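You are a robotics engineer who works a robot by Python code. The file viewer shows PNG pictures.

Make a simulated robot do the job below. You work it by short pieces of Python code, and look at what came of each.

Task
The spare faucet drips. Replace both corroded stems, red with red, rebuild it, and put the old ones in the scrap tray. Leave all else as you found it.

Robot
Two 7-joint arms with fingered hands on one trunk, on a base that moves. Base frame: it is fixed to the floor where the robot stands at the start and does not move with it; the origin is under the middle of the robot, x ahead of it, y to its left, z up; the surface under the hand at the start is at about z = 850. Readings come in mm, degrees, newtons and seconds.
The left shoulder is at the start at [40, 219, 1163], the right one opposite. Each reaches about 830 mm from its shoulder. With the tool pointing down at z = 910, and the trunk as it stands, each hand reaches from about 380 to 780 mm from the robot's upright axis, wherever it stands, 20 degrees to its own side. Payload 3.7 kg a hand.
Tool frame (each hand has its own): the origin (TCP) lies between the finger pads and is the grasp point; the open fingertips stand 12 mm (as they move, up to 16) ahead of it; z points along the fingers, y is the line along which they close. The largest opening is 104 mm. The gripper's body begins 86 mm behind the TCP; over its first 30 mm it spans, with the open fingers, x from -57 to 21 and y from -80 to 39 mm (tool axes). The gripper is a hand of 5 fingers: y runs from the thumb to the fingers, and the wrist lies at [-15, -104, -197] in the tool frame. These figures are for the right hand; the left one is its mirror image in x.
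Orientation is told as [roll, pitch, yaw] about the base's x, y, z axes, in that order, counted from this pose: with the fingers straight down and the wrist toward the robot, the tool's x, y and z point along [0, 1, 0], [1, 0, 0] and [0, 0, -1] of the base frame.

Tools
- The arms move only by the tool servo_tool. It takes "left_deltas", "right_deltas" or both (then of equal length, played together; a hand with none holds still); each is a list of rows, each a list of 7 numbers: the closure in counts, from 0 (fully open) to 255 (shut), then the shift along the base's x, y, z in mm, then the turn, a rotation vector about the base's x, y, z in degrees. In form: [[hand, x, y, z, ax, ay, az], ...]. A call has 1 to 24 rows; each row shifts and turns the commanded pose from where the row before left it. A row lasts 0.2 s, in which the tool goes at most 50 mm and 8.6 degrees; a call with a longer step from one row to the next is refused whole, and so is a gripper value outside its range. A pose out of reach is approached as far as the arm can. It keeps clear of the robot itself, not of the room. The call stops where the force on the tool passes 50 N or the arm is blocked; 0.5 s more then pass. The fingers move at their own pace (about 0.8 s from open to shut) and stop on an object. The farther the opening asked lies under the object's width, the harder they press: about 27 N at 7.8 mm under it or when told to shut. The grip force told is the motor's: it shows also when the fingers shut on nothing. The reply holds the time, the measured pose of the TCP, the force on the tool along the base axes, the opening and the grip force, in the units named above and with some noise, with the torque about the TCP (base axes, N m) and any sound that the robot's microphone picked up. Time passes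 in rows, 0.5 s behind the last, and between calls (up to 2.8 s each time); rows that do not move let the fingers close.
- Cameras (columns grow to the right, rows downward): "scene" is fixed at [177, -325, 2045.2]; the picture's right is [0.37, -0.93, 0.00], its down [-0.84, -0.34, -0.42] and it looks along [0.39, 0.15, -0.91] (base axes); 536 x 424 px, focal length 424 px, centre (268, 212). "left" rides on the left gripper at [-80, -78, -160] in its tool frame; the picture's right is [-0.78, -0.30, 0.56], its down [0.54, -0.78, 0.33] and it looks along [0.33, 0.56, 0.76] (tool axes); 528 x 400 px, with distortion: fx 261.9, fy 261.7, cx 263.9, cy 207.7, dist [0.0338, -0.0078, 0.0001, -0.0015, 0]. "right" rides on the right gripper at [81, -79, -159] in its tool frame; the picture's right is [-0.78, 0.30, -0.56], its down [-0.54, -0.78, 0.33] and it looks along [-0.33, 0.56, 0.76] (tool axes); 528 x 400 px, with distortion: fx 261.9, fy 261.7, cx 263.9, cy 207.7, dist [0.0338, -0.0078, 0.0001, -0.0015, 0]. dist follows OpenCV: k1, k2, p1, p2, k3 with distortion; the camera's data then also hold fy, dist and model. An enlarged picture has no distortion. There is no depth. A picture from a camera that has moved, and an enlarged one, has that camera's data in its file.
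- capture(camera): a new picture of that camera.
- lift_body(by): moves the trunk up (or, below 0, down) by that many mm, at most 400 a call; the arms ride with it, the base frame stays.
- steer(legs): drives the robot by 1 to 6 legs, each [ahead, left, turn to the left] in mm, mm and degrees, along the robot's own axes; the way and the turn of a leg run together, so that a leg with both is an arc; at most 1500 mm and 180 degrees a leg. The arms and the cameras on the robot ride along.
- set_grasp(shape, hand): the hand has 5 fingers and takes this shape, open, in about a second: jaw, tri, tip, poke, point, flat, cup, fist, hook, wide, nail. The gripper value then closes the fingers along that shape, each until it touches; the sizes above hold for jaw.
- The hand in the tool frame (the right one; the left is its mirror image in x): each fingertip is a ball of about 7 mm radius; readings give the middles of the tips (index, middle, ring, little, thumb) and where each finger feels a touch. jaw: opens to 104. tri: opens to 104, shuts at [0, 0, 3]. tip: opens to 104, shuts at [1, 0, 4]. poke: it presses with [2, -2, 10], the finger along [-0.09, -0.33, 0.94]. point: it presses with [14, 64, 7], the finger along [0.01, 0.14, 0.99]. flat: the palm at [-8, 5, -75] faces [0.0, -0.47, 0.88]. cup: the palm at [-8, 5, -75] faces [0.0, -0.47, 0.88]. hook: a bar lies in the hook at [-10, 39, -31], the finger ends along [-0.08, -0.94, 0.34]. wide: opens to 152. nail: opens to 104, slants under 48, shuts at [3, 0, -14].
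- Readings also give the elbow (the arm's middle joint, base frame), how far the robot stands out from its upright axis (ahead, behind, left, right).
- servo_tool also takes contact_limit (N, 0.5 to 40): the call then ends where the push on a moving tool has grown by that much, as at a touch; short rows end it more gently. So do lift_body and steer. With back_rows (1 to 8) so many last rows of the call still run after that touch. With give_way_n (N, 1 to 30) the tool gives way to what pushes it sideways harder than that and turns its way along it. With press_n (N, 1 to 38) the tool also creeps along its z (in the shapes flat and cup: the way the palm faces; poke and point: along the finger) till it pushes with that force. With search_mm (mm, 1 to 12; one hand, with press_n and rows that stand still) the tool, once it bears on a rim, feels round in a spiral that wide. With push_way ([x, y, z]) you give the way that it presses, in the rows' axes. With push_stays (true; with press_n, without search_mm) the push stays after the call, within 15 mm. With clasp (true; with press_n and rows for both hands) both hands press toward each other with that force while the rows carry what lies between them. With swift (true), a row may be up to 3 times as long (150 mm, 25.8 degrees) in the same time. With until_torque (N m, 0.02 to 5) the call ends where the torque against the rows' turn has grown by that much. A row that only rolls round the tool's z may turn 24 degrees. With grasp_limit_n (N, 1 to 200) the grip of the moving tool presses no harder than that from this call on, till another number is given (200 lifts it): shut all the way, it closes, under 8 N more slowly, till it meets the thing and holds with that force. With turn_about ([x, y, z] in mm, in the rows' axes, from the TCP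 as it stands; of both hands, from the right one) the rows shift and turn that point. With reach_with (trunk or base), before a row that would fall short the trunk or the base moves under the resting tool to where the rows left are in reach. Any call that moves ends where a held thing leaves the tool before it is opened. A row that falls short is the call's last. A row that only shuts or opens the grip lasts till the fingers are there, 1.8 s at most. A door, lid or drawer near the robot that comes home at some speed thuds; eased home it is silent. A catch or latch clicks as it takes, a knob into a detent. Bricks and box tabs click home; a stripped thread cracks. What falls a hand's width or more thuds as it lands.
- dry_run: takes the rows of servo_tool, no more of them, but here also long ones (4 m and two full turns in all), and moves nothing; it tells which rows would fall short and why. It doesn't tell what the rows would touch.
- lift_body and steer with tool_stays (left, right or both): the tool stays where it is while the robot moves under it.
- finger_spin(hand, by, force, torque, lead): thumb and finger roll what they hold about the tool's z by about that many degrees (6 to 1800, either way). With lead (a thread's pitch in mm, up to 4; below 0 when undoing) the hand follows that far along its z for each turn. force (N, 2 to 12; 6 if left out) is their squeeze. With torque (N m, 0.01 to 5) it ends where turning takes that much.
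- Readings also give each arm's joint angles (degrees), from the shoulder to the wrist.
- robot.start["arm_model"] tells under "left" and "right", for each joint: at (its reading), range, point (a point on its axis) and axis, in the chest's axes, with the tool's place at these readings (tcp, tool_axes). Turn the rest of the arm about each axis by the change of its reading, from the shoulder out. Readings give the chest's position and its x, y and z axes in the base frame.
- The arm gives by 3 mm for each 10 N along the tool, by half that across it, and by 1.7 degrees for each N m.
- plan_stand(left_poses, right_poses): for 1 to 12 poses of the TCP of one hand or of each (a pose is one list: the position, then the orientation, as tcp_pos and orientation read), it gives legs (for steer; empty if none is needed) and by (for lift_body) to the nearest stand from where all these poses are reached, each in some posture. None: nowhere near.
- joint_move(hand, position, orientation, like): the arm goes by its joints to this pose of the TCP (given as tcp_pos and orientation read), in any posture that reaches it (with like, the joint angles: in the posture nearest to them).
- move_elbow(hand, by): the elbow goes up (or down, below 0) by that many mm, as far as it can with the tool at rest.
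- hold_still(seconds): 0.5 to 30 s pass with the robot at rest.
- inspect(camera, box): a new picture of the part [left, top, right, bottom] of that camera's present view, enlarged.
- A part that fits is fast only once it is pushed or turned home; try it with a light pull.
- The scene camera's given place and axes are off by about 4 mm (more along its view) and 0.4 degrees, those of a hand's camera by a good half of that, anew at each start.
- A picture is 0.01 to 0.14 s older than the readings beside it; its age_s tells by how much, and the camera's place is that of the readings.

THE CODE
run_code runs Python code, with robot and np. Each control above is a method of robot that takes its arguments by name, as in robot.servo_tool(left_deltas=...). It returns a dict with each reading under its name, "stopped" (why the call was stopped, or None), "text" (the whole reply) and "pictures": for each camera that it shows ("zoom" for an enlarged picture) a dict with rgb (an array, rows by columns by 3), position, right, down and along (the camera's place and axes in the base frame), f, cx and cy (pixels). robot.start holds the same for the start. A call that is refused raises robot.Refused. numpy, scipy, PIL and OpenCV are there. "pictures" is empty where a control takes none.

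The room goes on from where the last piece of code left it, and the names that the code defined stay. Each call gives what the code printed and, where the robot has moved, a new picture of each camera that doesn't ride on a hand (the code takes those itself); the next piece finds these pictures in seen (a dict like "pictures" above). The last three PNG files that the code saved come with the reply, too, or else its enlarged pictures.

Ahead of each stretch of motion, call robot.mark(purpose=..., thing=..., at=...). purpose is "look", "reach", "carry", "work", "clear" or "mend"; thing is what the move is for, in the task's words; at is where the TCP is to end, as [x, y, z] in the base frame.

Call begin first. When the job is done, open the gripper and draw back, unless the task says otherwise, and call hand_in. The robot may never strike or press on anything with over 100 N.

Request:
begin()

```text
The code runs in /workdir/runs/start0.
clock: 0.0
left_tcp_pos: [389.6, 280.0, 1170.0]
left_orientation: [0.0, -0.1, 0.1]
left_force: [-0.2, 1.0, 0.2]
left_torque: [0.0, -0.02, -0.04]
left_finger_gap: 103.7
left_grasp_force: 0.1
left_shape: jaw
left_fingertips: [[-6.3, 57.8, 2.9], [10.7, 59.1, 3.8], [28.3, 59.6, 0.0], [43.1, 57.2, -18.7], [-0.5, -59.7, 2.3]]
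left_joint angles: [-2.6, 120.6, 32.4, 122.9, 104.3, -68.5, 48.5]
left_elbow: [66.7, 485.6, 1334.1]
right_tcp_pos: [564.7, -146.9, 1179.4]
right_orientation: [0.0, 0.1, 0.0]
right_force: [1.3, 0.3, -0.1]
right_torque: [0.01, -0.02, 0.0]
right_finger_gap: 103.3
right_grasp_force: 0.0
right_shape: jaw
right_fingertips: [[5.9, 58.0, 3.1], [-11.0, 59.5, 4.4], [-28.1, 59.4, 0.4], [-42.8, 56.7, -18.7], [0.0, -58.8, 1.3]]
right_joint angles: [95.4, 28.5, -55.8, 86.0, -119.5, 103.9, -134.5]
right_elbow: [325.3, -356.4, 1200.7]
trunk travel left (down, up): [-400.0, 71.0]
robot x, y, heading: [5.3, -0.8, 0.0]
stands out: [641.0, 344.0, 566.0, 434.0]
chest position: [1.8, 1.4, 1162.7]
chest axes: [[1.0, 0.0, -0.0018], [0.0, 1.0, -0.0008], [0.0018, 0.0008, 1.0]]
at 0 s; pictures: scene
```

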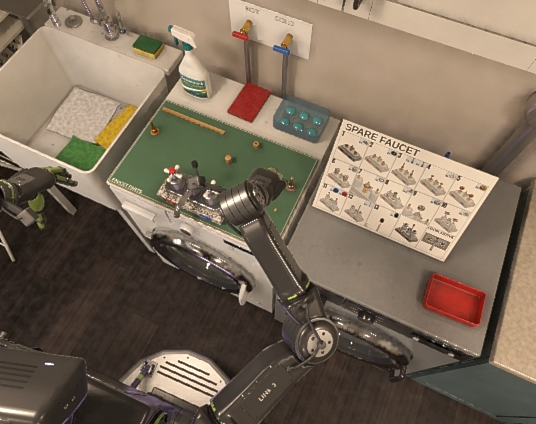

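```python
from PIL import Image
print(robot.start.keys())
print(robot.start['arm_model'])
def save(p,name,scale=1):
    im=Image.fromarray(p['rgb'].astype(np.uint8))
    if scale!=1: im=im.resize((int(im.width*scale),int(im.height*scale)),Image.LANCZOS)
    im.save(name)
r=robot.inspect(camera='scene',box=[310,110,500,270]); print(r['text']); p=r['pictures']['zoom']; print(p['rgb'].shape); save(p,'sheet.png')
r=robot.inspect(camera='scene',box=[100,90,330,250]); p=r['pictures']['zoom']; save(p,'mat.png')
```

```text
dict_keys(['stopped', 'text', 'clock', 'left_tcp_pos', 'left_orientation', 'left_force', 'left_torque', 'left_finger_gap', 'left_grasp_force', 'left_shape', 'left_fingertips', 'left_joint angles', 'left_elbow', 'right_tcp_pos', 'right_orientation', 'right_force', 'right_torque', 'right_finger_gap', 'right_grasp_force', 'right_shape', 'right_fingertips', 'right_joint angles', 'right_elbow', 'trunk travel left (down, up)', 'robot x, y, heading', 'stands out', 'chest position', 'chest axes', 'pictures', 'arm_model'])
{'left': {'at': [-2.57, 120.61, 32.42, 122.87, 104.27, -68.5, 48.53], 'range': [[-66.0, 170.0], [-23.0, 147.0], [-147.0, 147.0], [2.0, 144.0], [-164.0, 164.0], [-115.0, 115.0], [-172.0, 172.0]], 'point': [[38.0, 149.7, 0.8], [38.0, 218.2, 0.8], [40.1, 300.1, 49.3], [62.2, 485.6, 170.9], [138.8, 431.9, 191.5], [280.8, 293.2, 207.5], [314.0, 293.3, 163.6]], 'axis': [[0.0, -1.0, -0.0008], [0.9991, 0.0, -0.0431], [-0.022, -0.8602, -0.5094], [0.5042, 0.4304, -0.7486], [-0.7132, 0.6964, -0.0799], [-0.5962, -0.6626, -0.4533], [-0.6043, -0.0012, 0.7967]], 'slides': [False, False, False, False, False, False, False], 'tcp': [385.9, 278.5, 10.5], 'tool_axes': [[-0.0011, 1.0, 0.0007], [1.0, 0.0011, 0.0032], [0.0032, 0.0007, -1.0]]}, 'right': {'at': [95.42, 28.45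, -55.8, 86.03, -119.48, 103.86, -134.49], 'range': [[-66.0, 170.0], [-23.0, 147.0], [-147.0, 147.0], [2.0, 144.0], [-164.0, 164.0], [-115.0, 115.0], [-172.0, 172.0]], 'point': [[38.0, -151.5, 0.5], [38.0, -220.1, 0.5], [121.3, -265.4, 8.5], [322.3, -356.7, 39.1], [376.6, -302.3, 96.4], [455.8, -164.6, 216.3], [489.0, -164.5, 172.5]], 'axis': [[0.0, -1.0, -0.0008], [0.0961, 0.0008, -0.9954], [0.8751, -0.4765, 0.0842], [-0.3461, -0.4948, 0.7972], [0.3979, 0.692, 0.6023], [-0.5694, 0.7011, -0.4293], [0.6031, 0.0013, -0.7977]], 'slides': [False, False, False, False, False, False, False], 'tcp': [560.6, -149.3, 19.3], 'tool_axes': [[-0.0005, 1.0, 0.0013], [1.0, 0.0005, 0.0016], [0.0016, 0.0013, -1.0]]}}
2.65 times; it has an f, cx and cy of its own
(424, 536, 3)
at 0 s; pictures: sheet.png, mat.png
```

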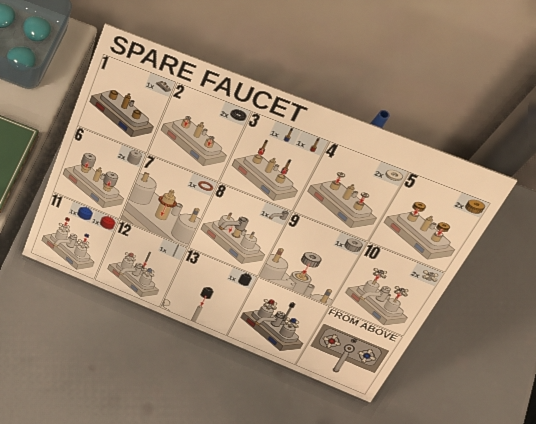

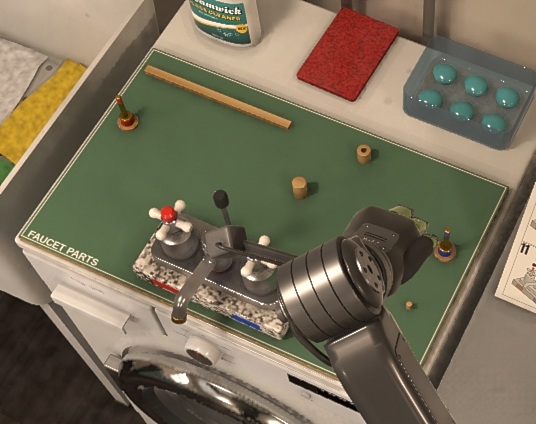

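```python
def zoom(cam,box,name,scale=2):
    r=robot.inspect(camera=cam,box=box); p=r['pictures']['zoom']; save(p,name,scale); return p
zoom('scene',[330,125,410,190],'a.png');zoom('scene',[400,145,485,212],'b.png');zoom('scene',[310,165,395,232],'c.png')
```

```text
at 0 s; pictures: a.png, b.png, c.png
```

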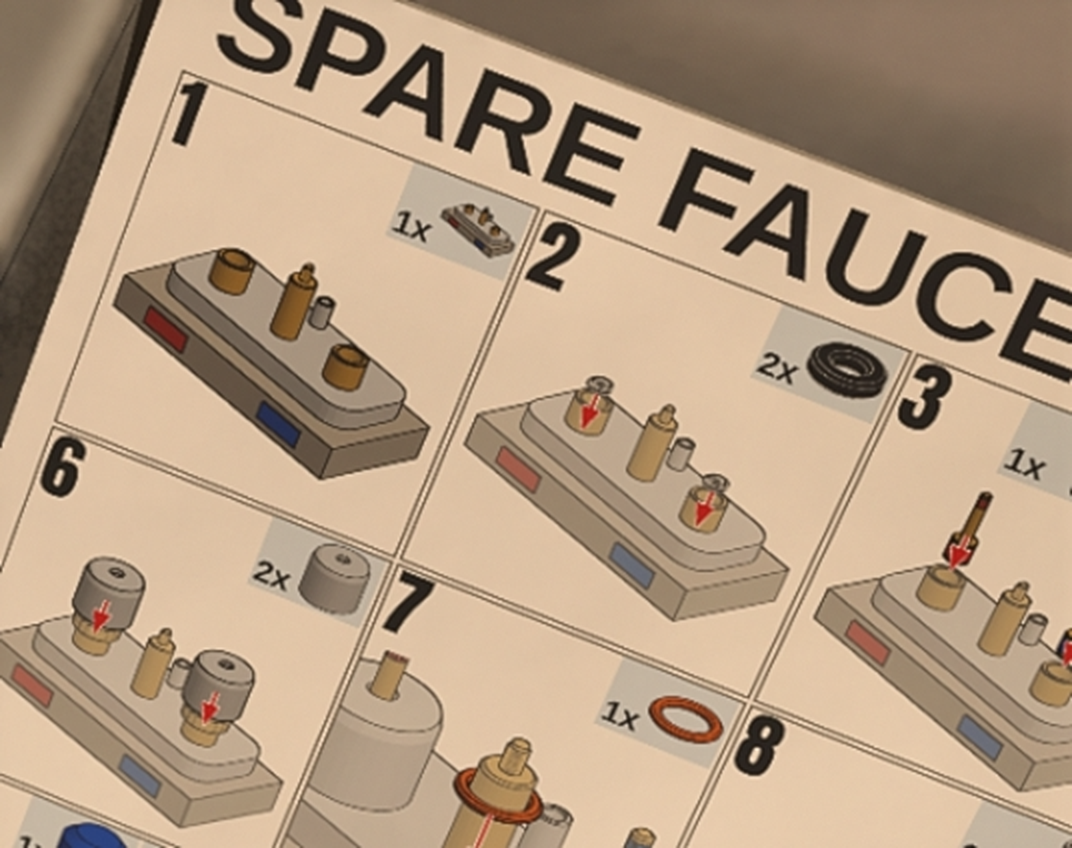

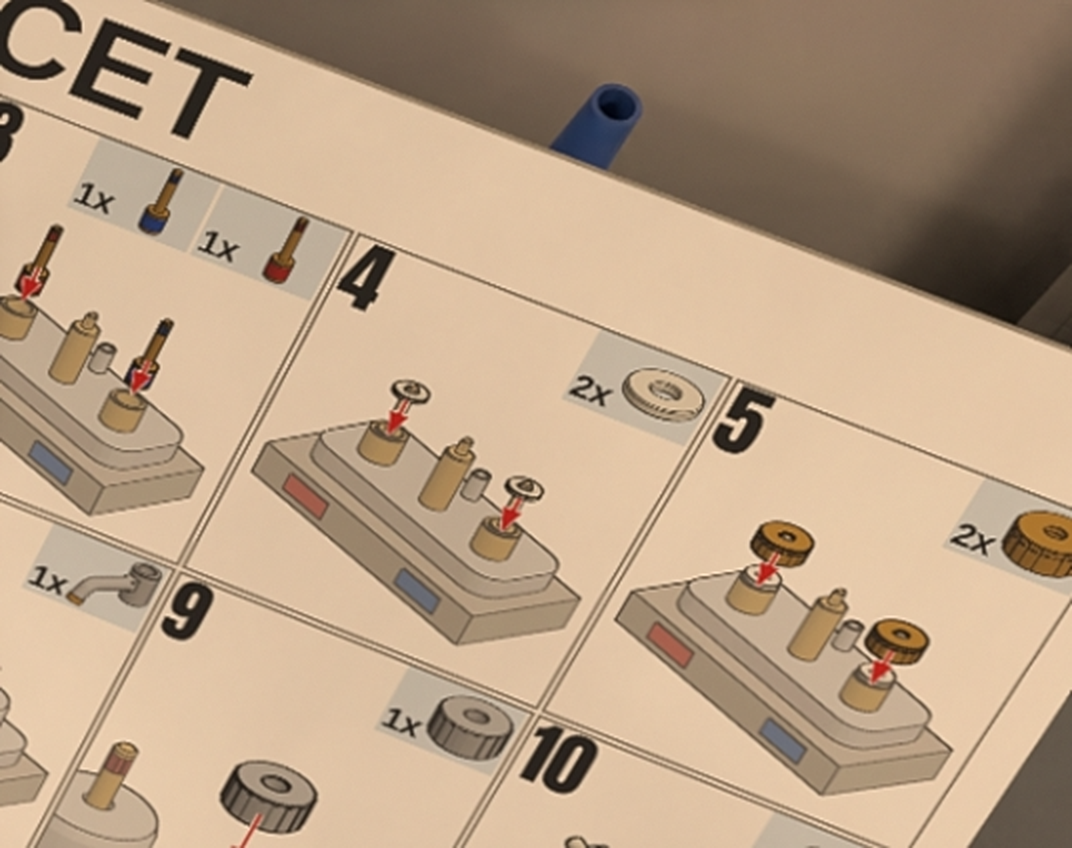

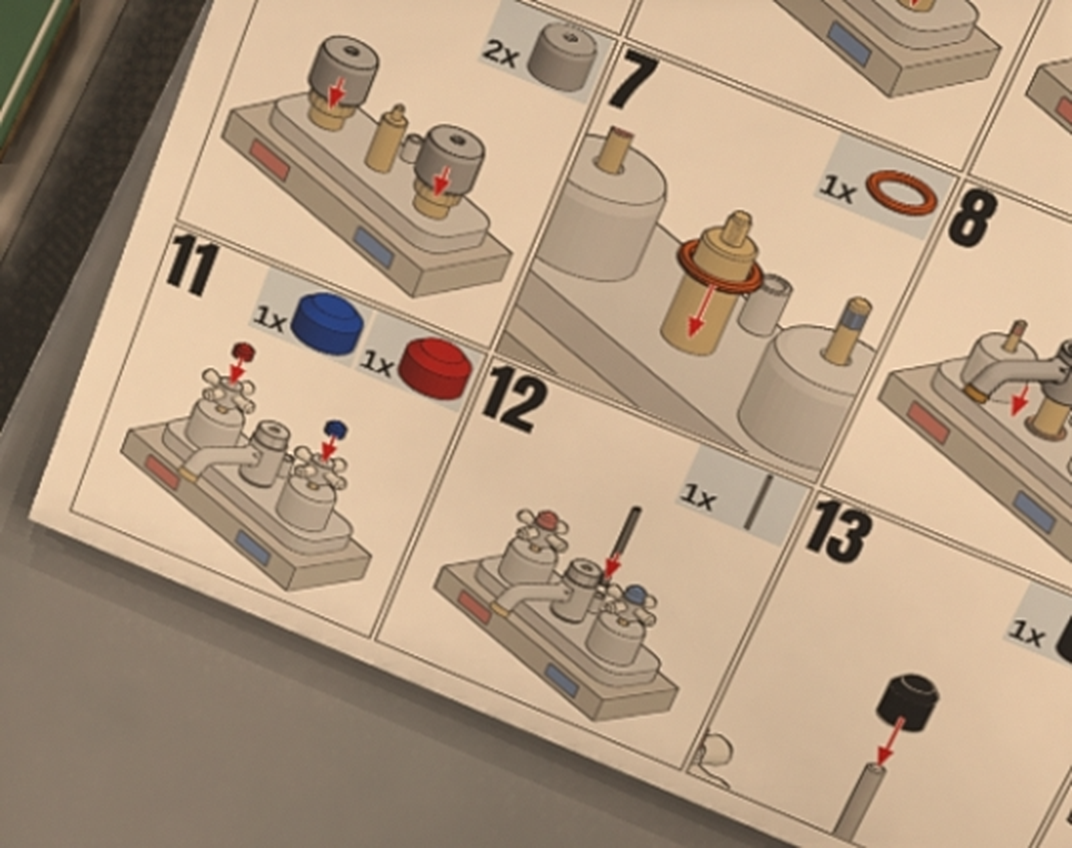

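```python
zoom('scene',[380,185,470,257],'a.png')
for c in ['left','right']:
    r=robot.capture(camera=c); p=r['pictures'][c]; save(p,c+'.png',2); print({k:v for k,v in p.items() if k!='rgb'})
```

```text
{'position': array([ 311.4,  200.4, 1330.2]), 'right': array([-0.2952, -0.777 , -0.5559]), 'down': array([-0.7776,  0.5335, -0.3329]), 'along': array([ 0.5552,  0.3341, -0.7617]), 'f': 261.9, 'cx': 263.9, 'cy': 207.7, 'fy': 261.7, 'dist': array([ 0.0338, -0.0078,  0.0001, -0.0015,  0.    ]), 'model': 'radial', 'age_s': 0.026}
{'position': array([ 486.3,  -65.1, 1338.4]), 'right': array([ 0.2969, -0.776 ,  0.5565]), 'down': array([-0.7773, -0.5349, -0.3313]), 'along': array([ 0.5547, -0.3342, -0.762 ]), 'f': 261.9, 'cx': 263.9, 'cy': 207.7, 'fy': 261.7, 'dist': array([ 0.0338, -0.0078,  0.0001, -0.0015,  0.    ]), 'model': 'radial', 'age_s': 0.019}
at 0 s; pictures: a.png, left.png, right.png
```

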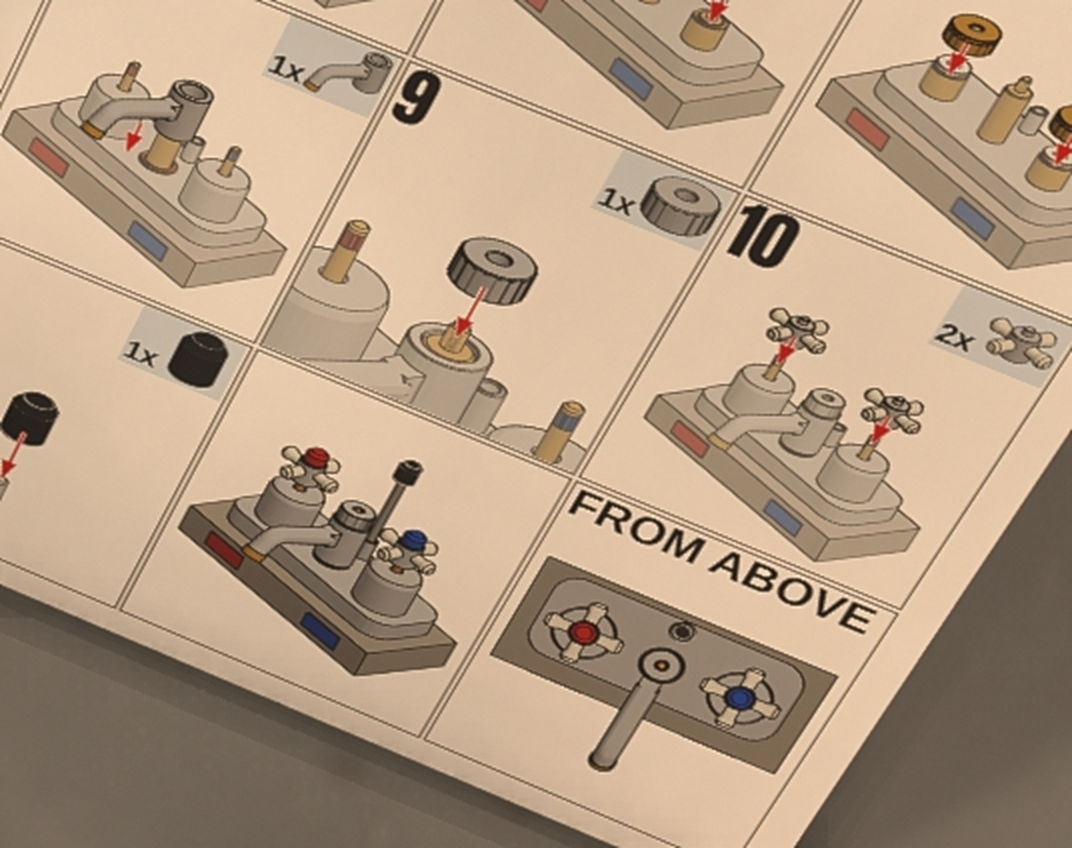

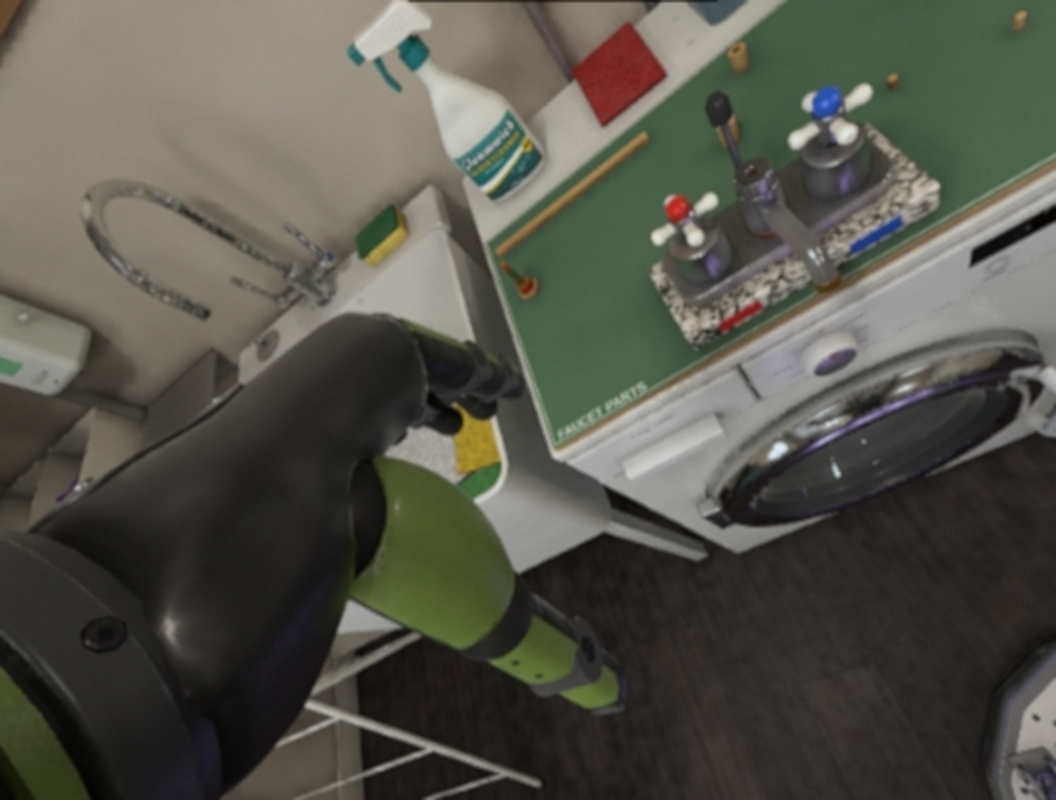

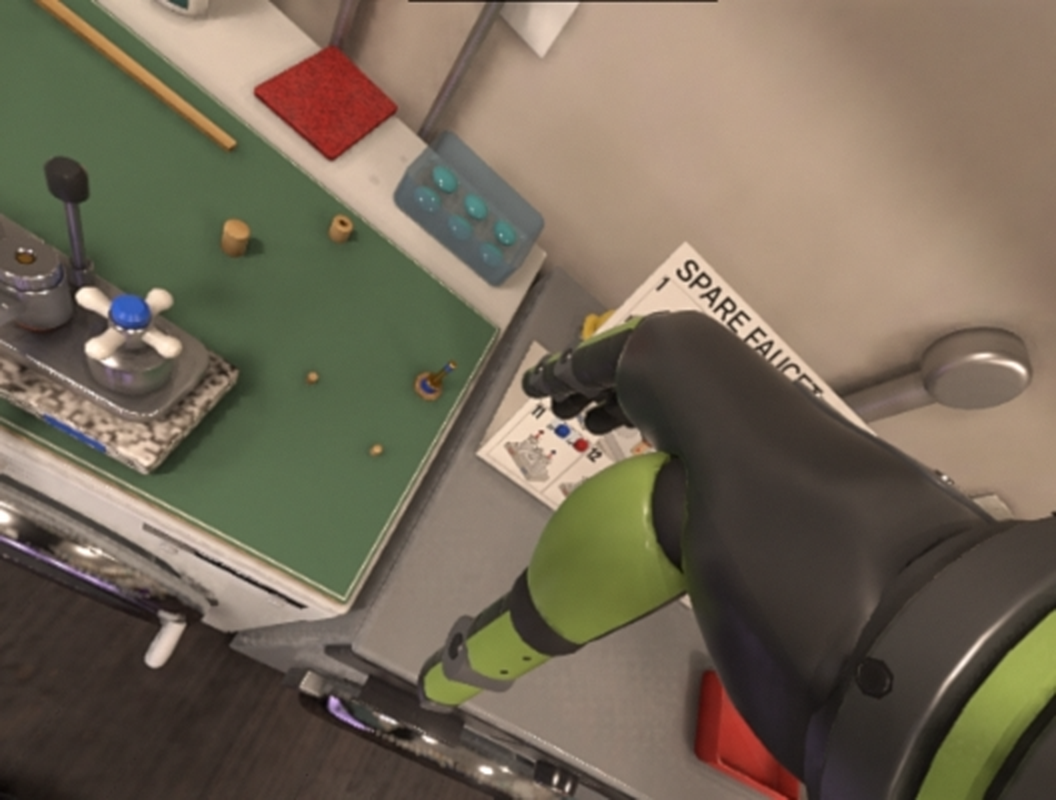

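```python
Z={}
Z['Lf']=zoom('left',[310,30,480,180],'a.png')
Z['Rf']=zoom('right',[0,70,150,250],'b.png')
Z['Sf']=zoom('scene',[150,150,235,225],'c.png')
```

```text
at 0 s; pictures: a.png, b.png, c.png
```

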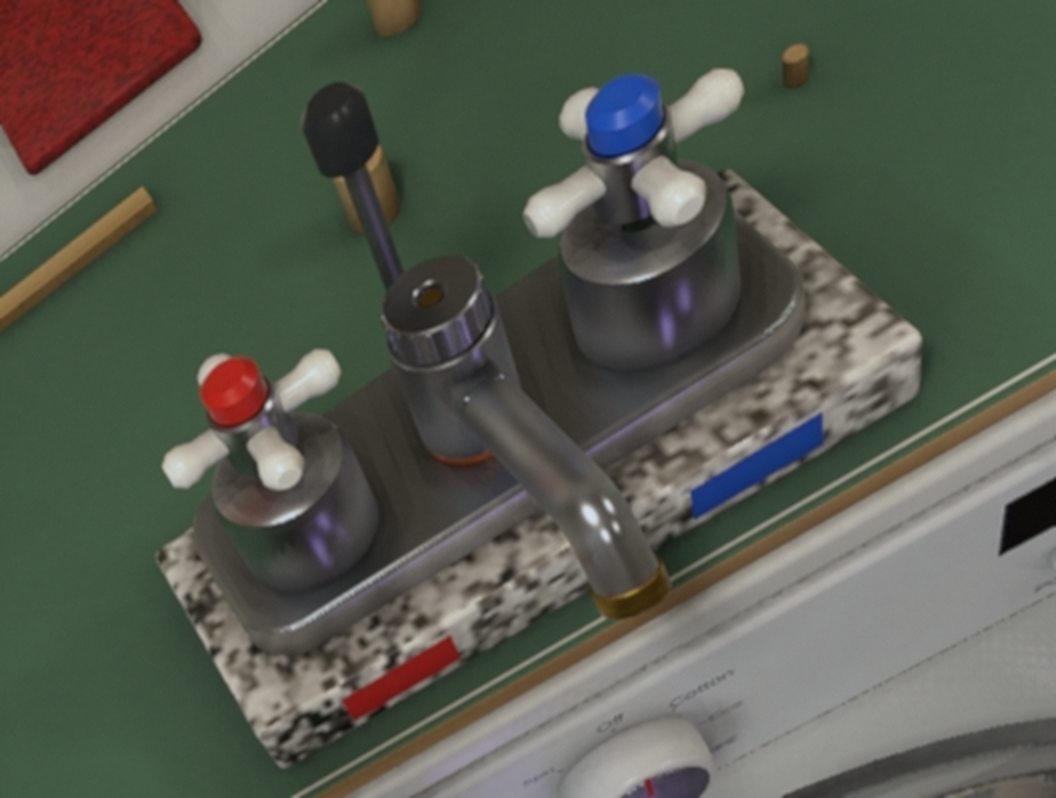

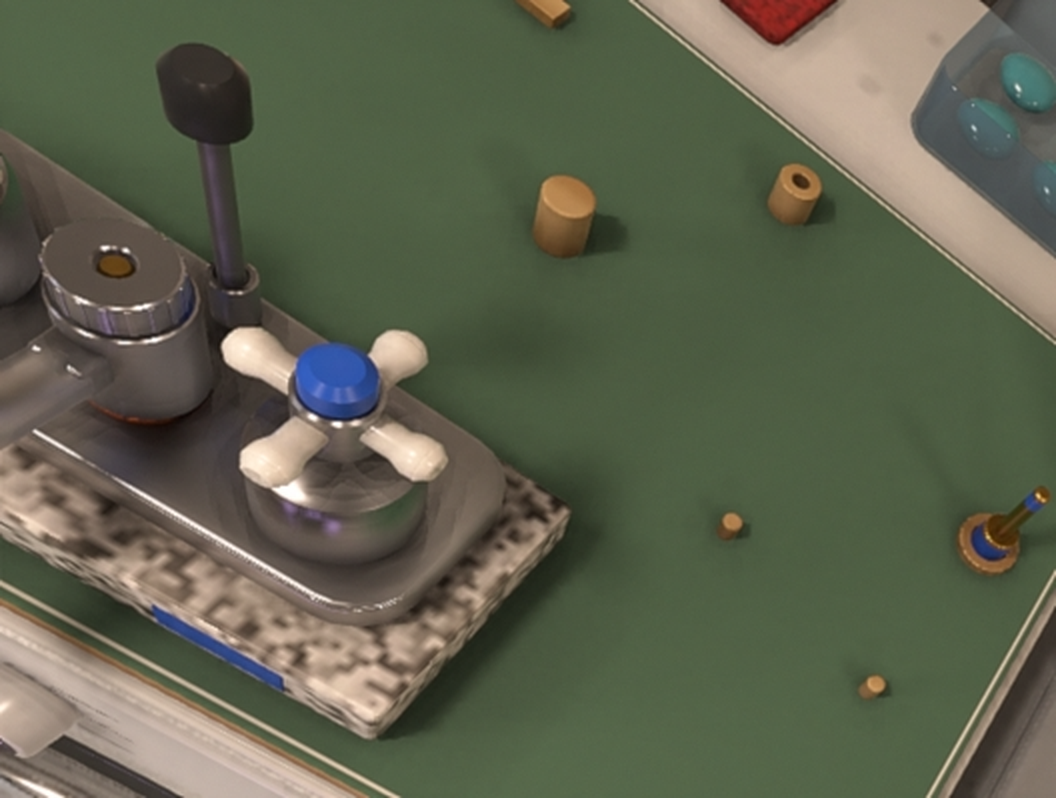

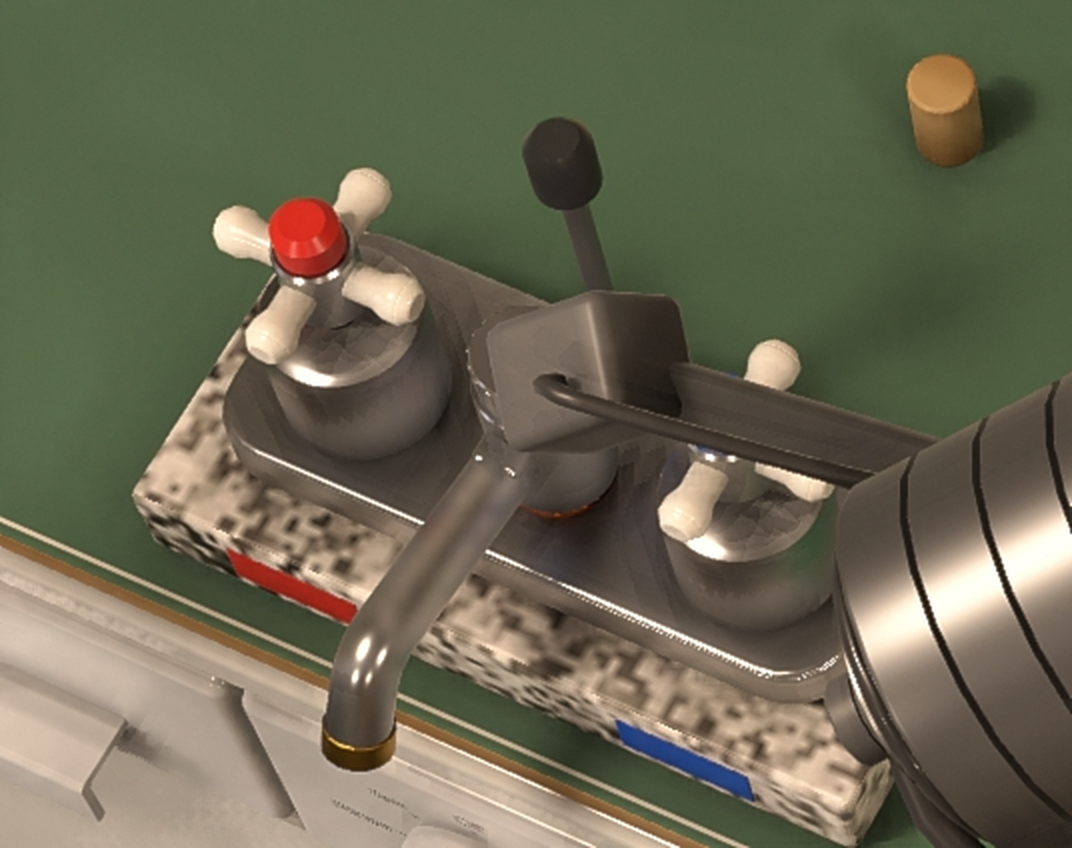

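```python
Z['Rs']=zoom('right',[145,160,245,240],'a.png')
Z['Rp']=zoom('right',[95,80,195,160],'b.png')
Z['Ls']=zoom('left',[230,105,300,165],'c.png')
```

```text
at 0 s; pictures: a.png, b.png, c.png
```

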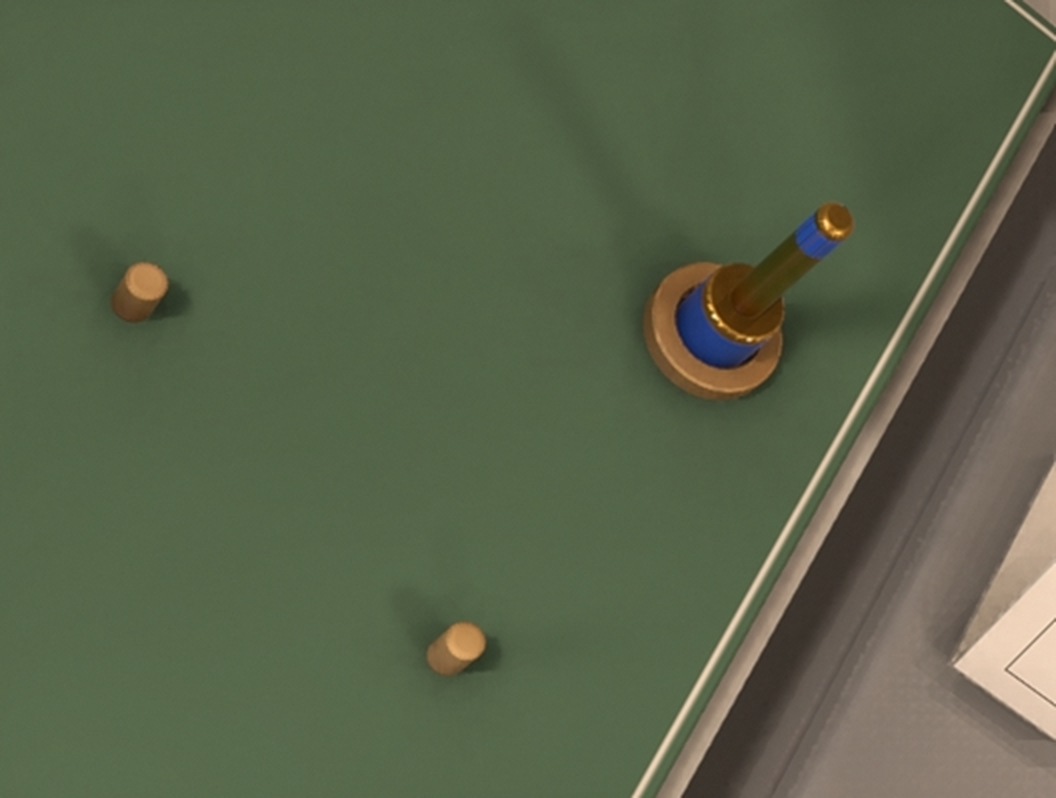

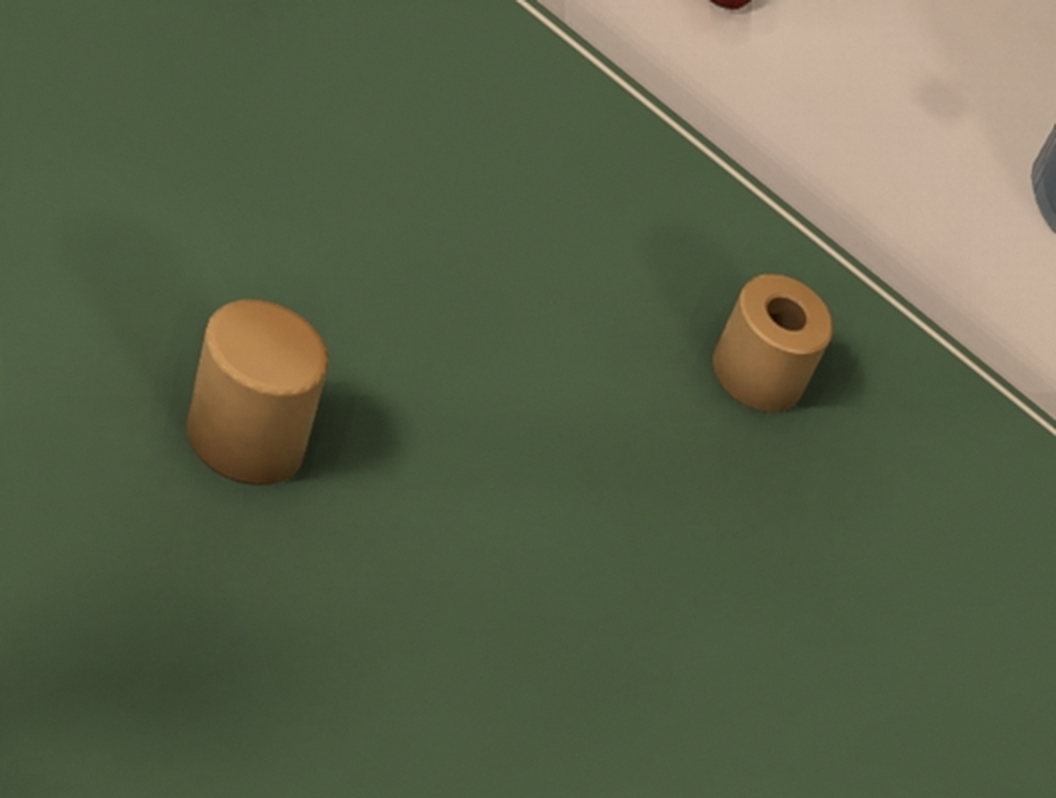

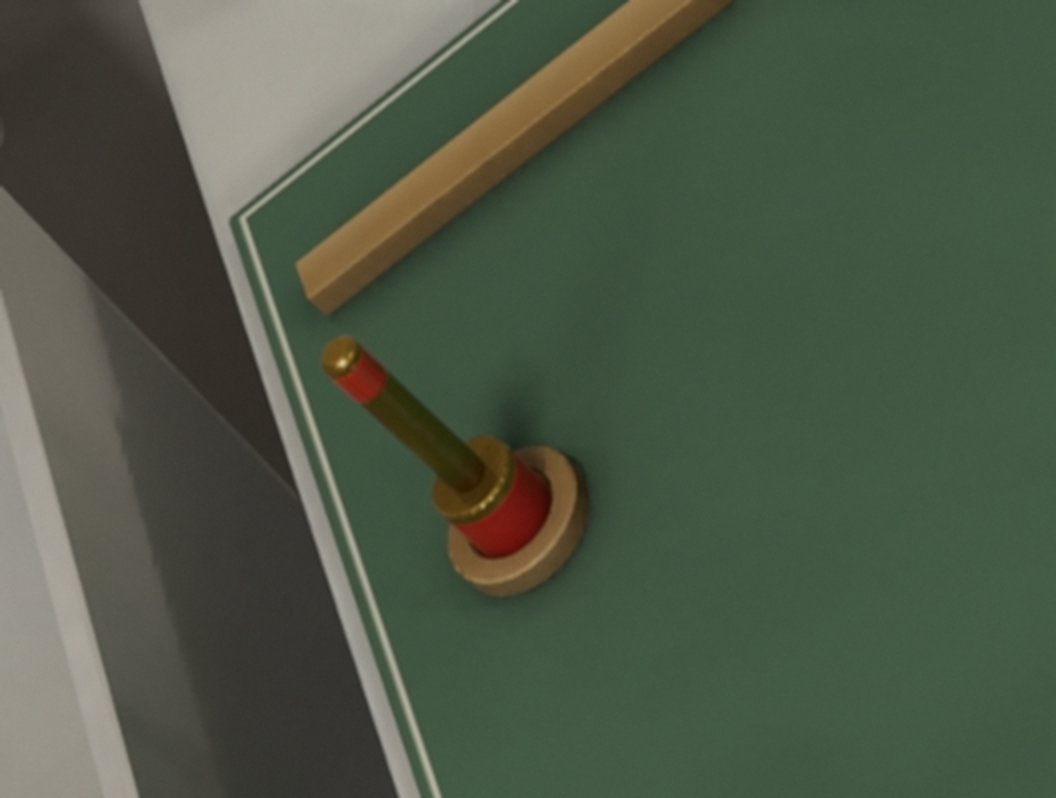

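```python
import cv2
from scipy.spatial.transform import Rotation as Rot
np.set_printoptions(precision=1,suppress=True)
def ray(p,u,v,s=2):
    u=u/s; v=v/s
    fy=p.get('fy',p['f'])
    if p.get('dist') is not None and np.any(p['dist']):
        K=np.array([[p['f'],0,p['cx']],[0,fy,p['cy']],[0,0,1.]])
        x,y=cv2.undistortPoints(np.array([[[u,v]]],float),K,np.array(p['dist']))[0,0]
    else: x=(u-p['cx'])/p['f']; y=(v-p['cy'])/fy
    d=np.array(p['along'])+x*np.array(p['right'])+y*np.array(p['down'])
    return np.array(p['position'],float),d/np.linalg.norm(d)
def onz(p,u,v,z,s=2):
    o,d=ray(p,u,v,s); return o+d*(z-o[2])/d[2]
def tri(*obs):
    A=np.zeros((3,3));b=np.zeros(3);rs=[ray(*o) for o in obs]
    for o,d in rs:
        M=np.eye(3)-np.outer(d,d);A+=M;b+=M@o
    X=np.linalg.solve(A,b)
    return X,np.array([np.linalg.norm(np.cross(X-o,d)) for o,d in rs])
def proj(p,X,s=2):
    q=np.array(X,float)-p['position']; z=q@p['along']; x=q@p['right']/z; y=q@p['down']/z
    if p.get('dist') is not None and np.any(p['dist']):
        k1,k2,p1,p2,k3=p['dist']; r2=x*x+y*y; f=1+k1*r2+k2*r2*r2
        x,y=x*f+2*p1*x*y+p2*(r2+2*x*x), y*f+p1*(r2+2*y*y)+2*p2*x*y
    return np.array([p['cx']+p['f']*x,p['cy']+p.get('fy',p['f'])*y])*s
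print({k:v for k,v in Z['Lf'].items() if k!='rgb'})
print('redcap',tri((Z['Lf'],232,380),(Z['Sf'],305,222)))
print('bluecap',tri((Z['Lf'],623,100),(Z['Rf'],337,369)))
print('spout nut',tri((Z['Lf'],431,291),(Z['Rf'],115,260)))
print('knob',tri((Z['Lf'],334,105),(Z['Rf'],198,65),(Z['Sf'],557,140)))
print('peg1',tri((Z['Lf'],796,52),(Z['Rf'],732,521)))
print('bigpeg',tri((Z['Sf'],942,82),(Z['Rf'],568,196)))
print('granite corner',tri((Z['Lf'],918,335),(Z['Rf'],374,716),(Z['Sf'],856,815)))
Z['S1']=zoom('scene',[135,110,175,145],'a.png')
Z['S2']=zoom('scene',[265,165,315,225],'b.png')
Z['S3']=zoom('scene',[415,260,495,335],'c.png')
```

```text
{'position': array([ 311.4,  200.4, 1330.2]), 'right': array([-0.3, -0.8, -0.6]), 'down': array([-0.8,  0.5, -0.3]), 'along': array([ 0.6,  0.3, -0.8]), 'f': 705.7, 'cx': -84.3, 'cy': 472.7, 'age_s': 0.026}
redcap (array([645.8, 157.8, 994.7]), array([0.2, 0.2]))
bluecap (array([ 635.8,   41.6, 1000.1]), array([1.1, 1.1]))
spout nut (array([639.4,  99.9, 981.1]), array([0.8, 0.8]))
knob (array([ 673.7,   97.5, 1029.1]), array([0.8, 2.6, 2.5]))
peg1 (array([717.1, -55.1, 884.8]), array([0.9, 0.9]))
bigpeg (array([808.6,  67.4, 876.6]), array([2.7, 2.7]))
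granite corner (array([588.1,  -6.2, 891.6]), array([1.7, 4.9, 5.1]))
at 0 s; pictures: a.png, b.png, c.png
```

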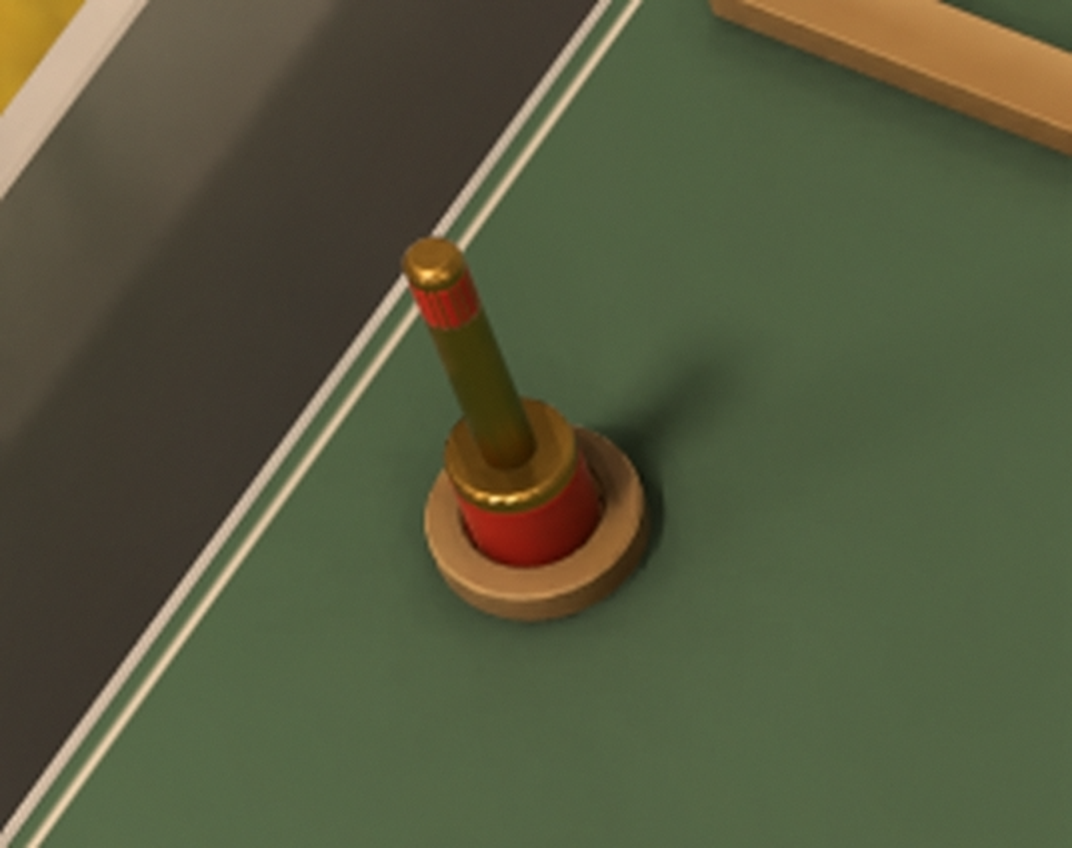

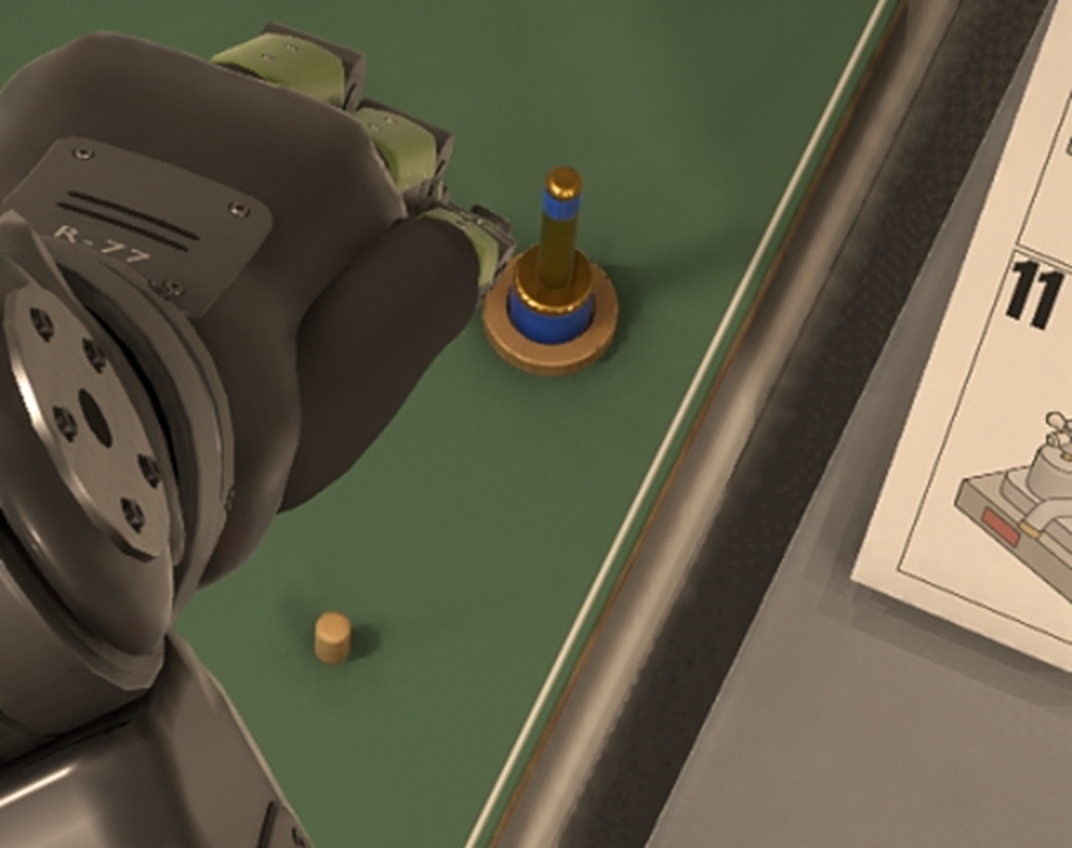

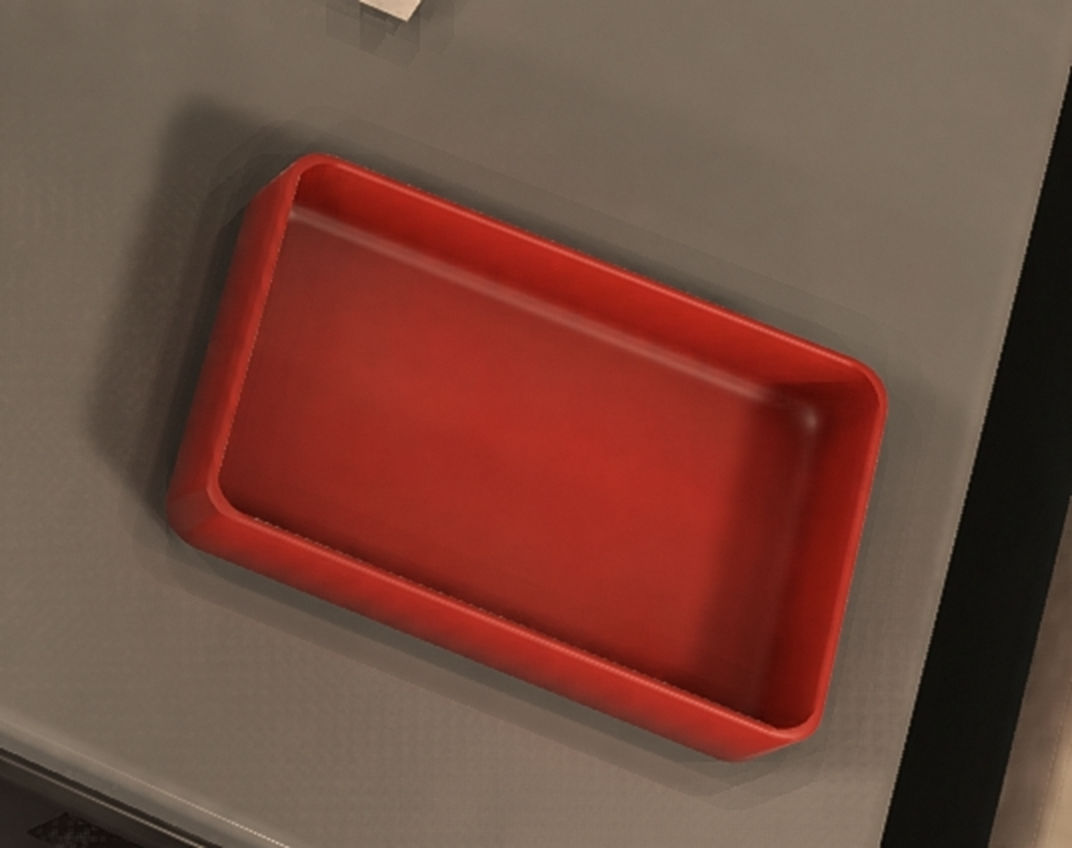

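```python
print('red stem top',tri((Z['Ls'],341,353),(Z['S1'],434,260)))
print('blue stem top',tri((Z['Rs'],835,218),(Z['S2'],564,180)))
print('peg2 top',tri((Z['Rs'],466,640),(Z['S2'],333,626)))
P0={c:robot.capture(camera=c)['pictures'][c] for c in ['scene','left','right']}
Z['Lm']=zoom('left',[420,0,528,80],'a.png')
Z['Sm']=zoom('scene',[200,115,290,185],'b.png')
Z['Rm']=zoom('right',[130,210,250,320],'c.png')
for z in (850,860,870):
    print(z,[onz(Z['S3'],u,v,z+40) for u,v in [(305,150),(890,370),(815,745),(205,505)]])
    print(z,[onz(P0['scene'],u,v,z,1) for u,v in [(167,101),(322,160),(281,251),(106,181)]])
```

```text
red stem top (array([814. , 337.4, 926.3]), array([0.7, 0.7]))
blue stem top (array([ 797.4, -156.1,  908.1]), array([1.7, 1.7]))
peg2 top (array([ 702.5, -140.7,  853.5]), array([0.8, 0.8]))
850 [array([ 666.6, -634. ,  890. ]), array([ 664.8, -778.7,  890. ]), array([ 567.8, -777.7,  890. ]), array([ 570.2, -631. ,  890. ])]
850 [array([953.4, 369.2, 850. ]), array([ 926.3, -216.7,  850. ]), array([ 581.4, -205. ,  850. ]), array([594.2, 402.2, 850. ])]
860 [array([ 662.3, -631.3,  900. ]), array([ 660.5, -774.8,  900. ]), array([ 564.4, -773.7,  900. ]), array([ 566.8, -628.3,  900. ])]
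860 [array([946.9, 363.4, 860. ]), array([ 920.1, -217.6,  860. ]), array([ 578., -206.,  860.]), array([590.7, 396.1, 860. ])]
870 [array([ 658.1, -628.7,  910. ]), array([ 656.3, -770.9,  910. ]), array([ 561.1, -769.8,  910. ]), array([ 563.4, -625.7,  910. ])]
870 [array([940.4, 357.6, 870. ]), array([ 913.8, -218.5,  870. ]), array([ 574.6, -207. ,  870. ]), array([587.2, 390. , 870. ])]
at 0 s; pictures: a.png, b.png, c.png
```

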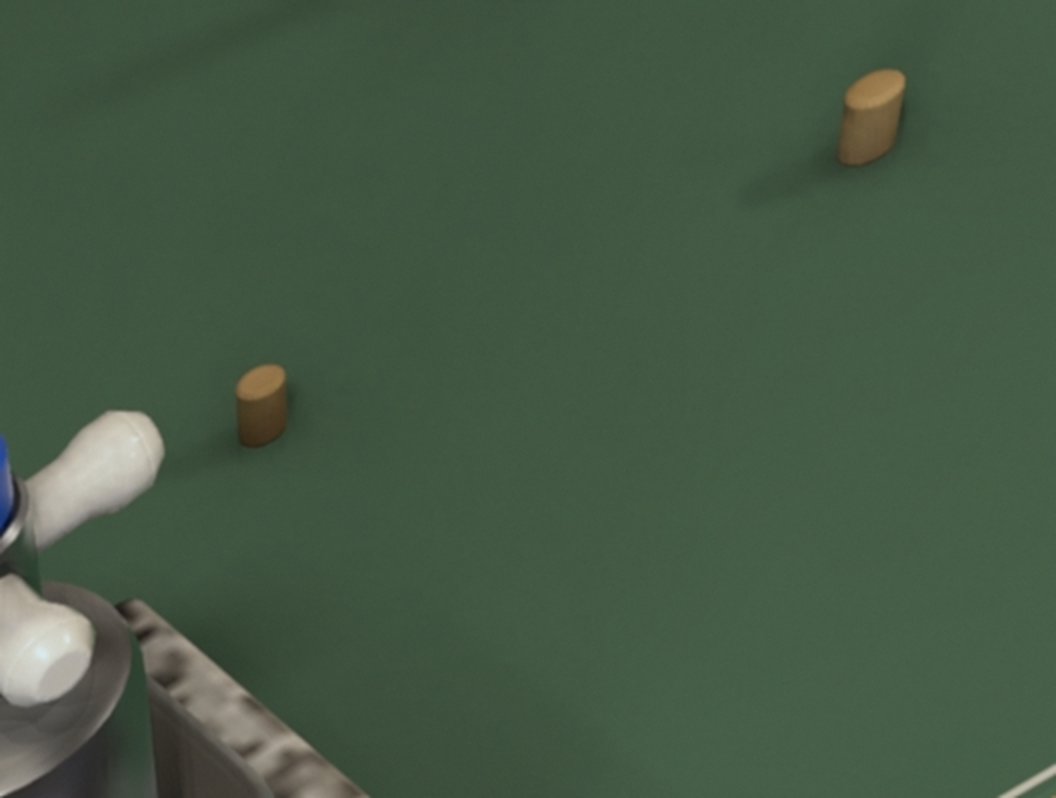

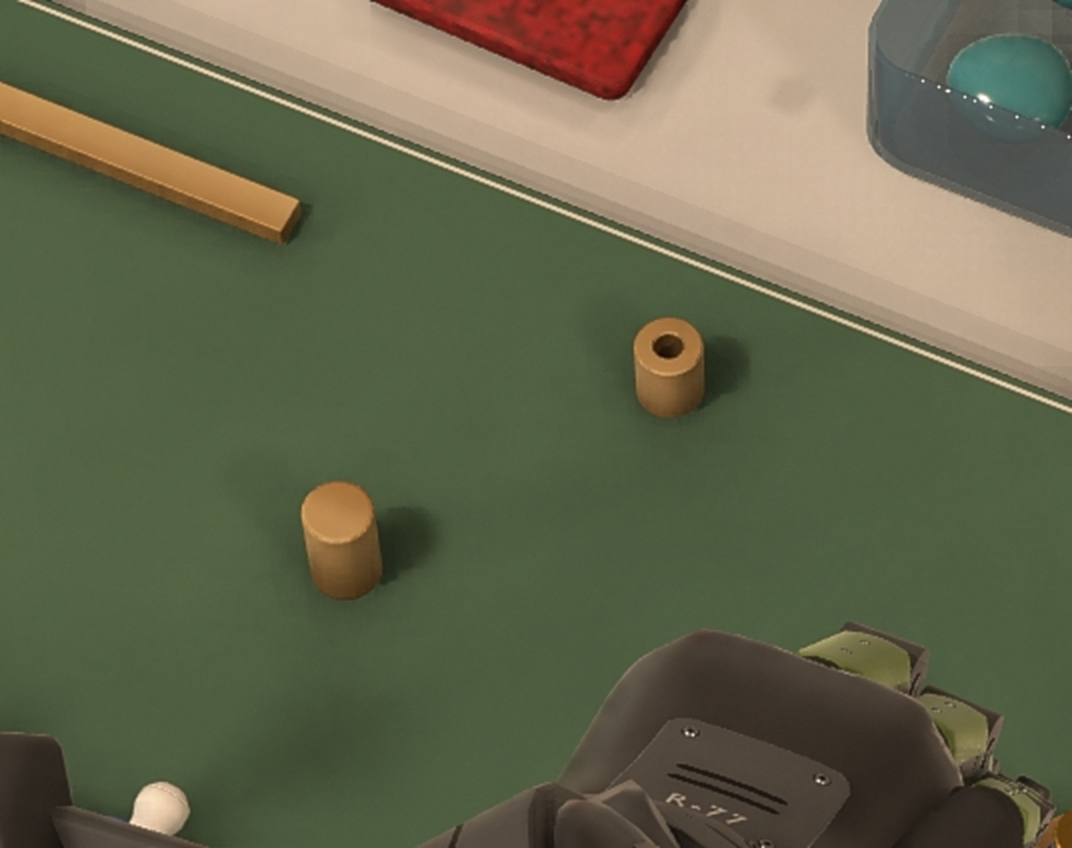

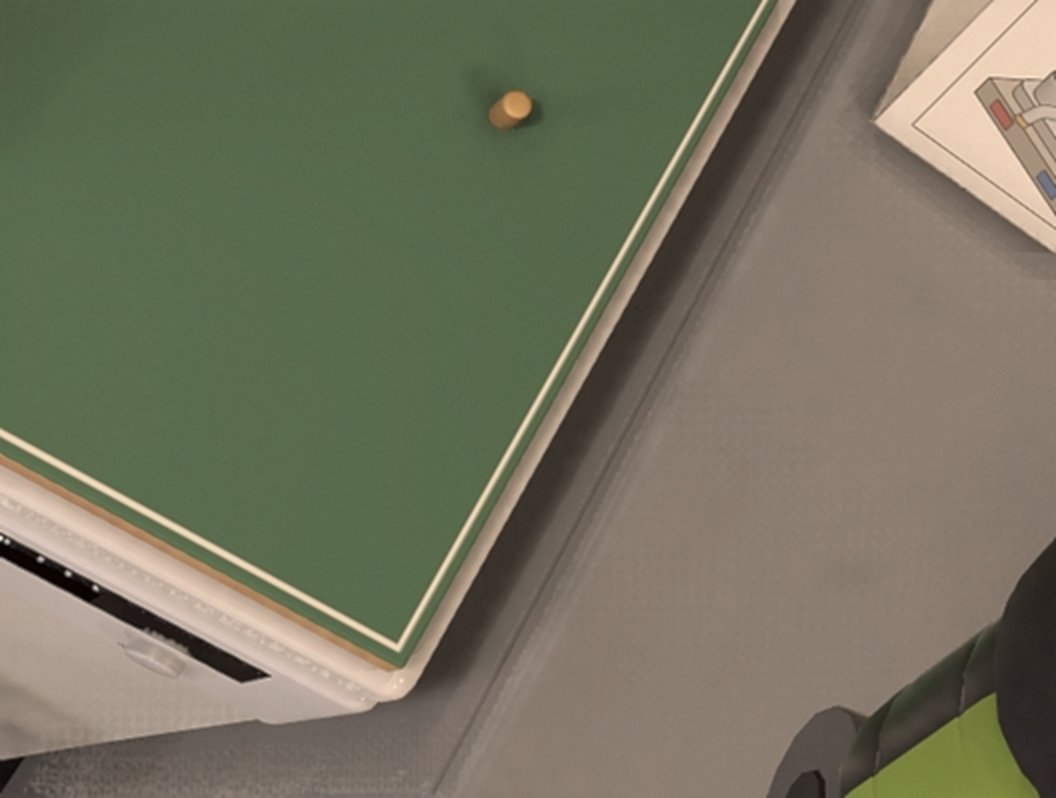

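```python
zoom('right',[245,200,305,250],'a.png')
zoom('scene',[428,200,468,235],'b.png')
Z['Lb']=zoom('left',[385,35,445,100],'c.png')
```

```text
at 0 s; pictures: a.png, b.png, c.png
```

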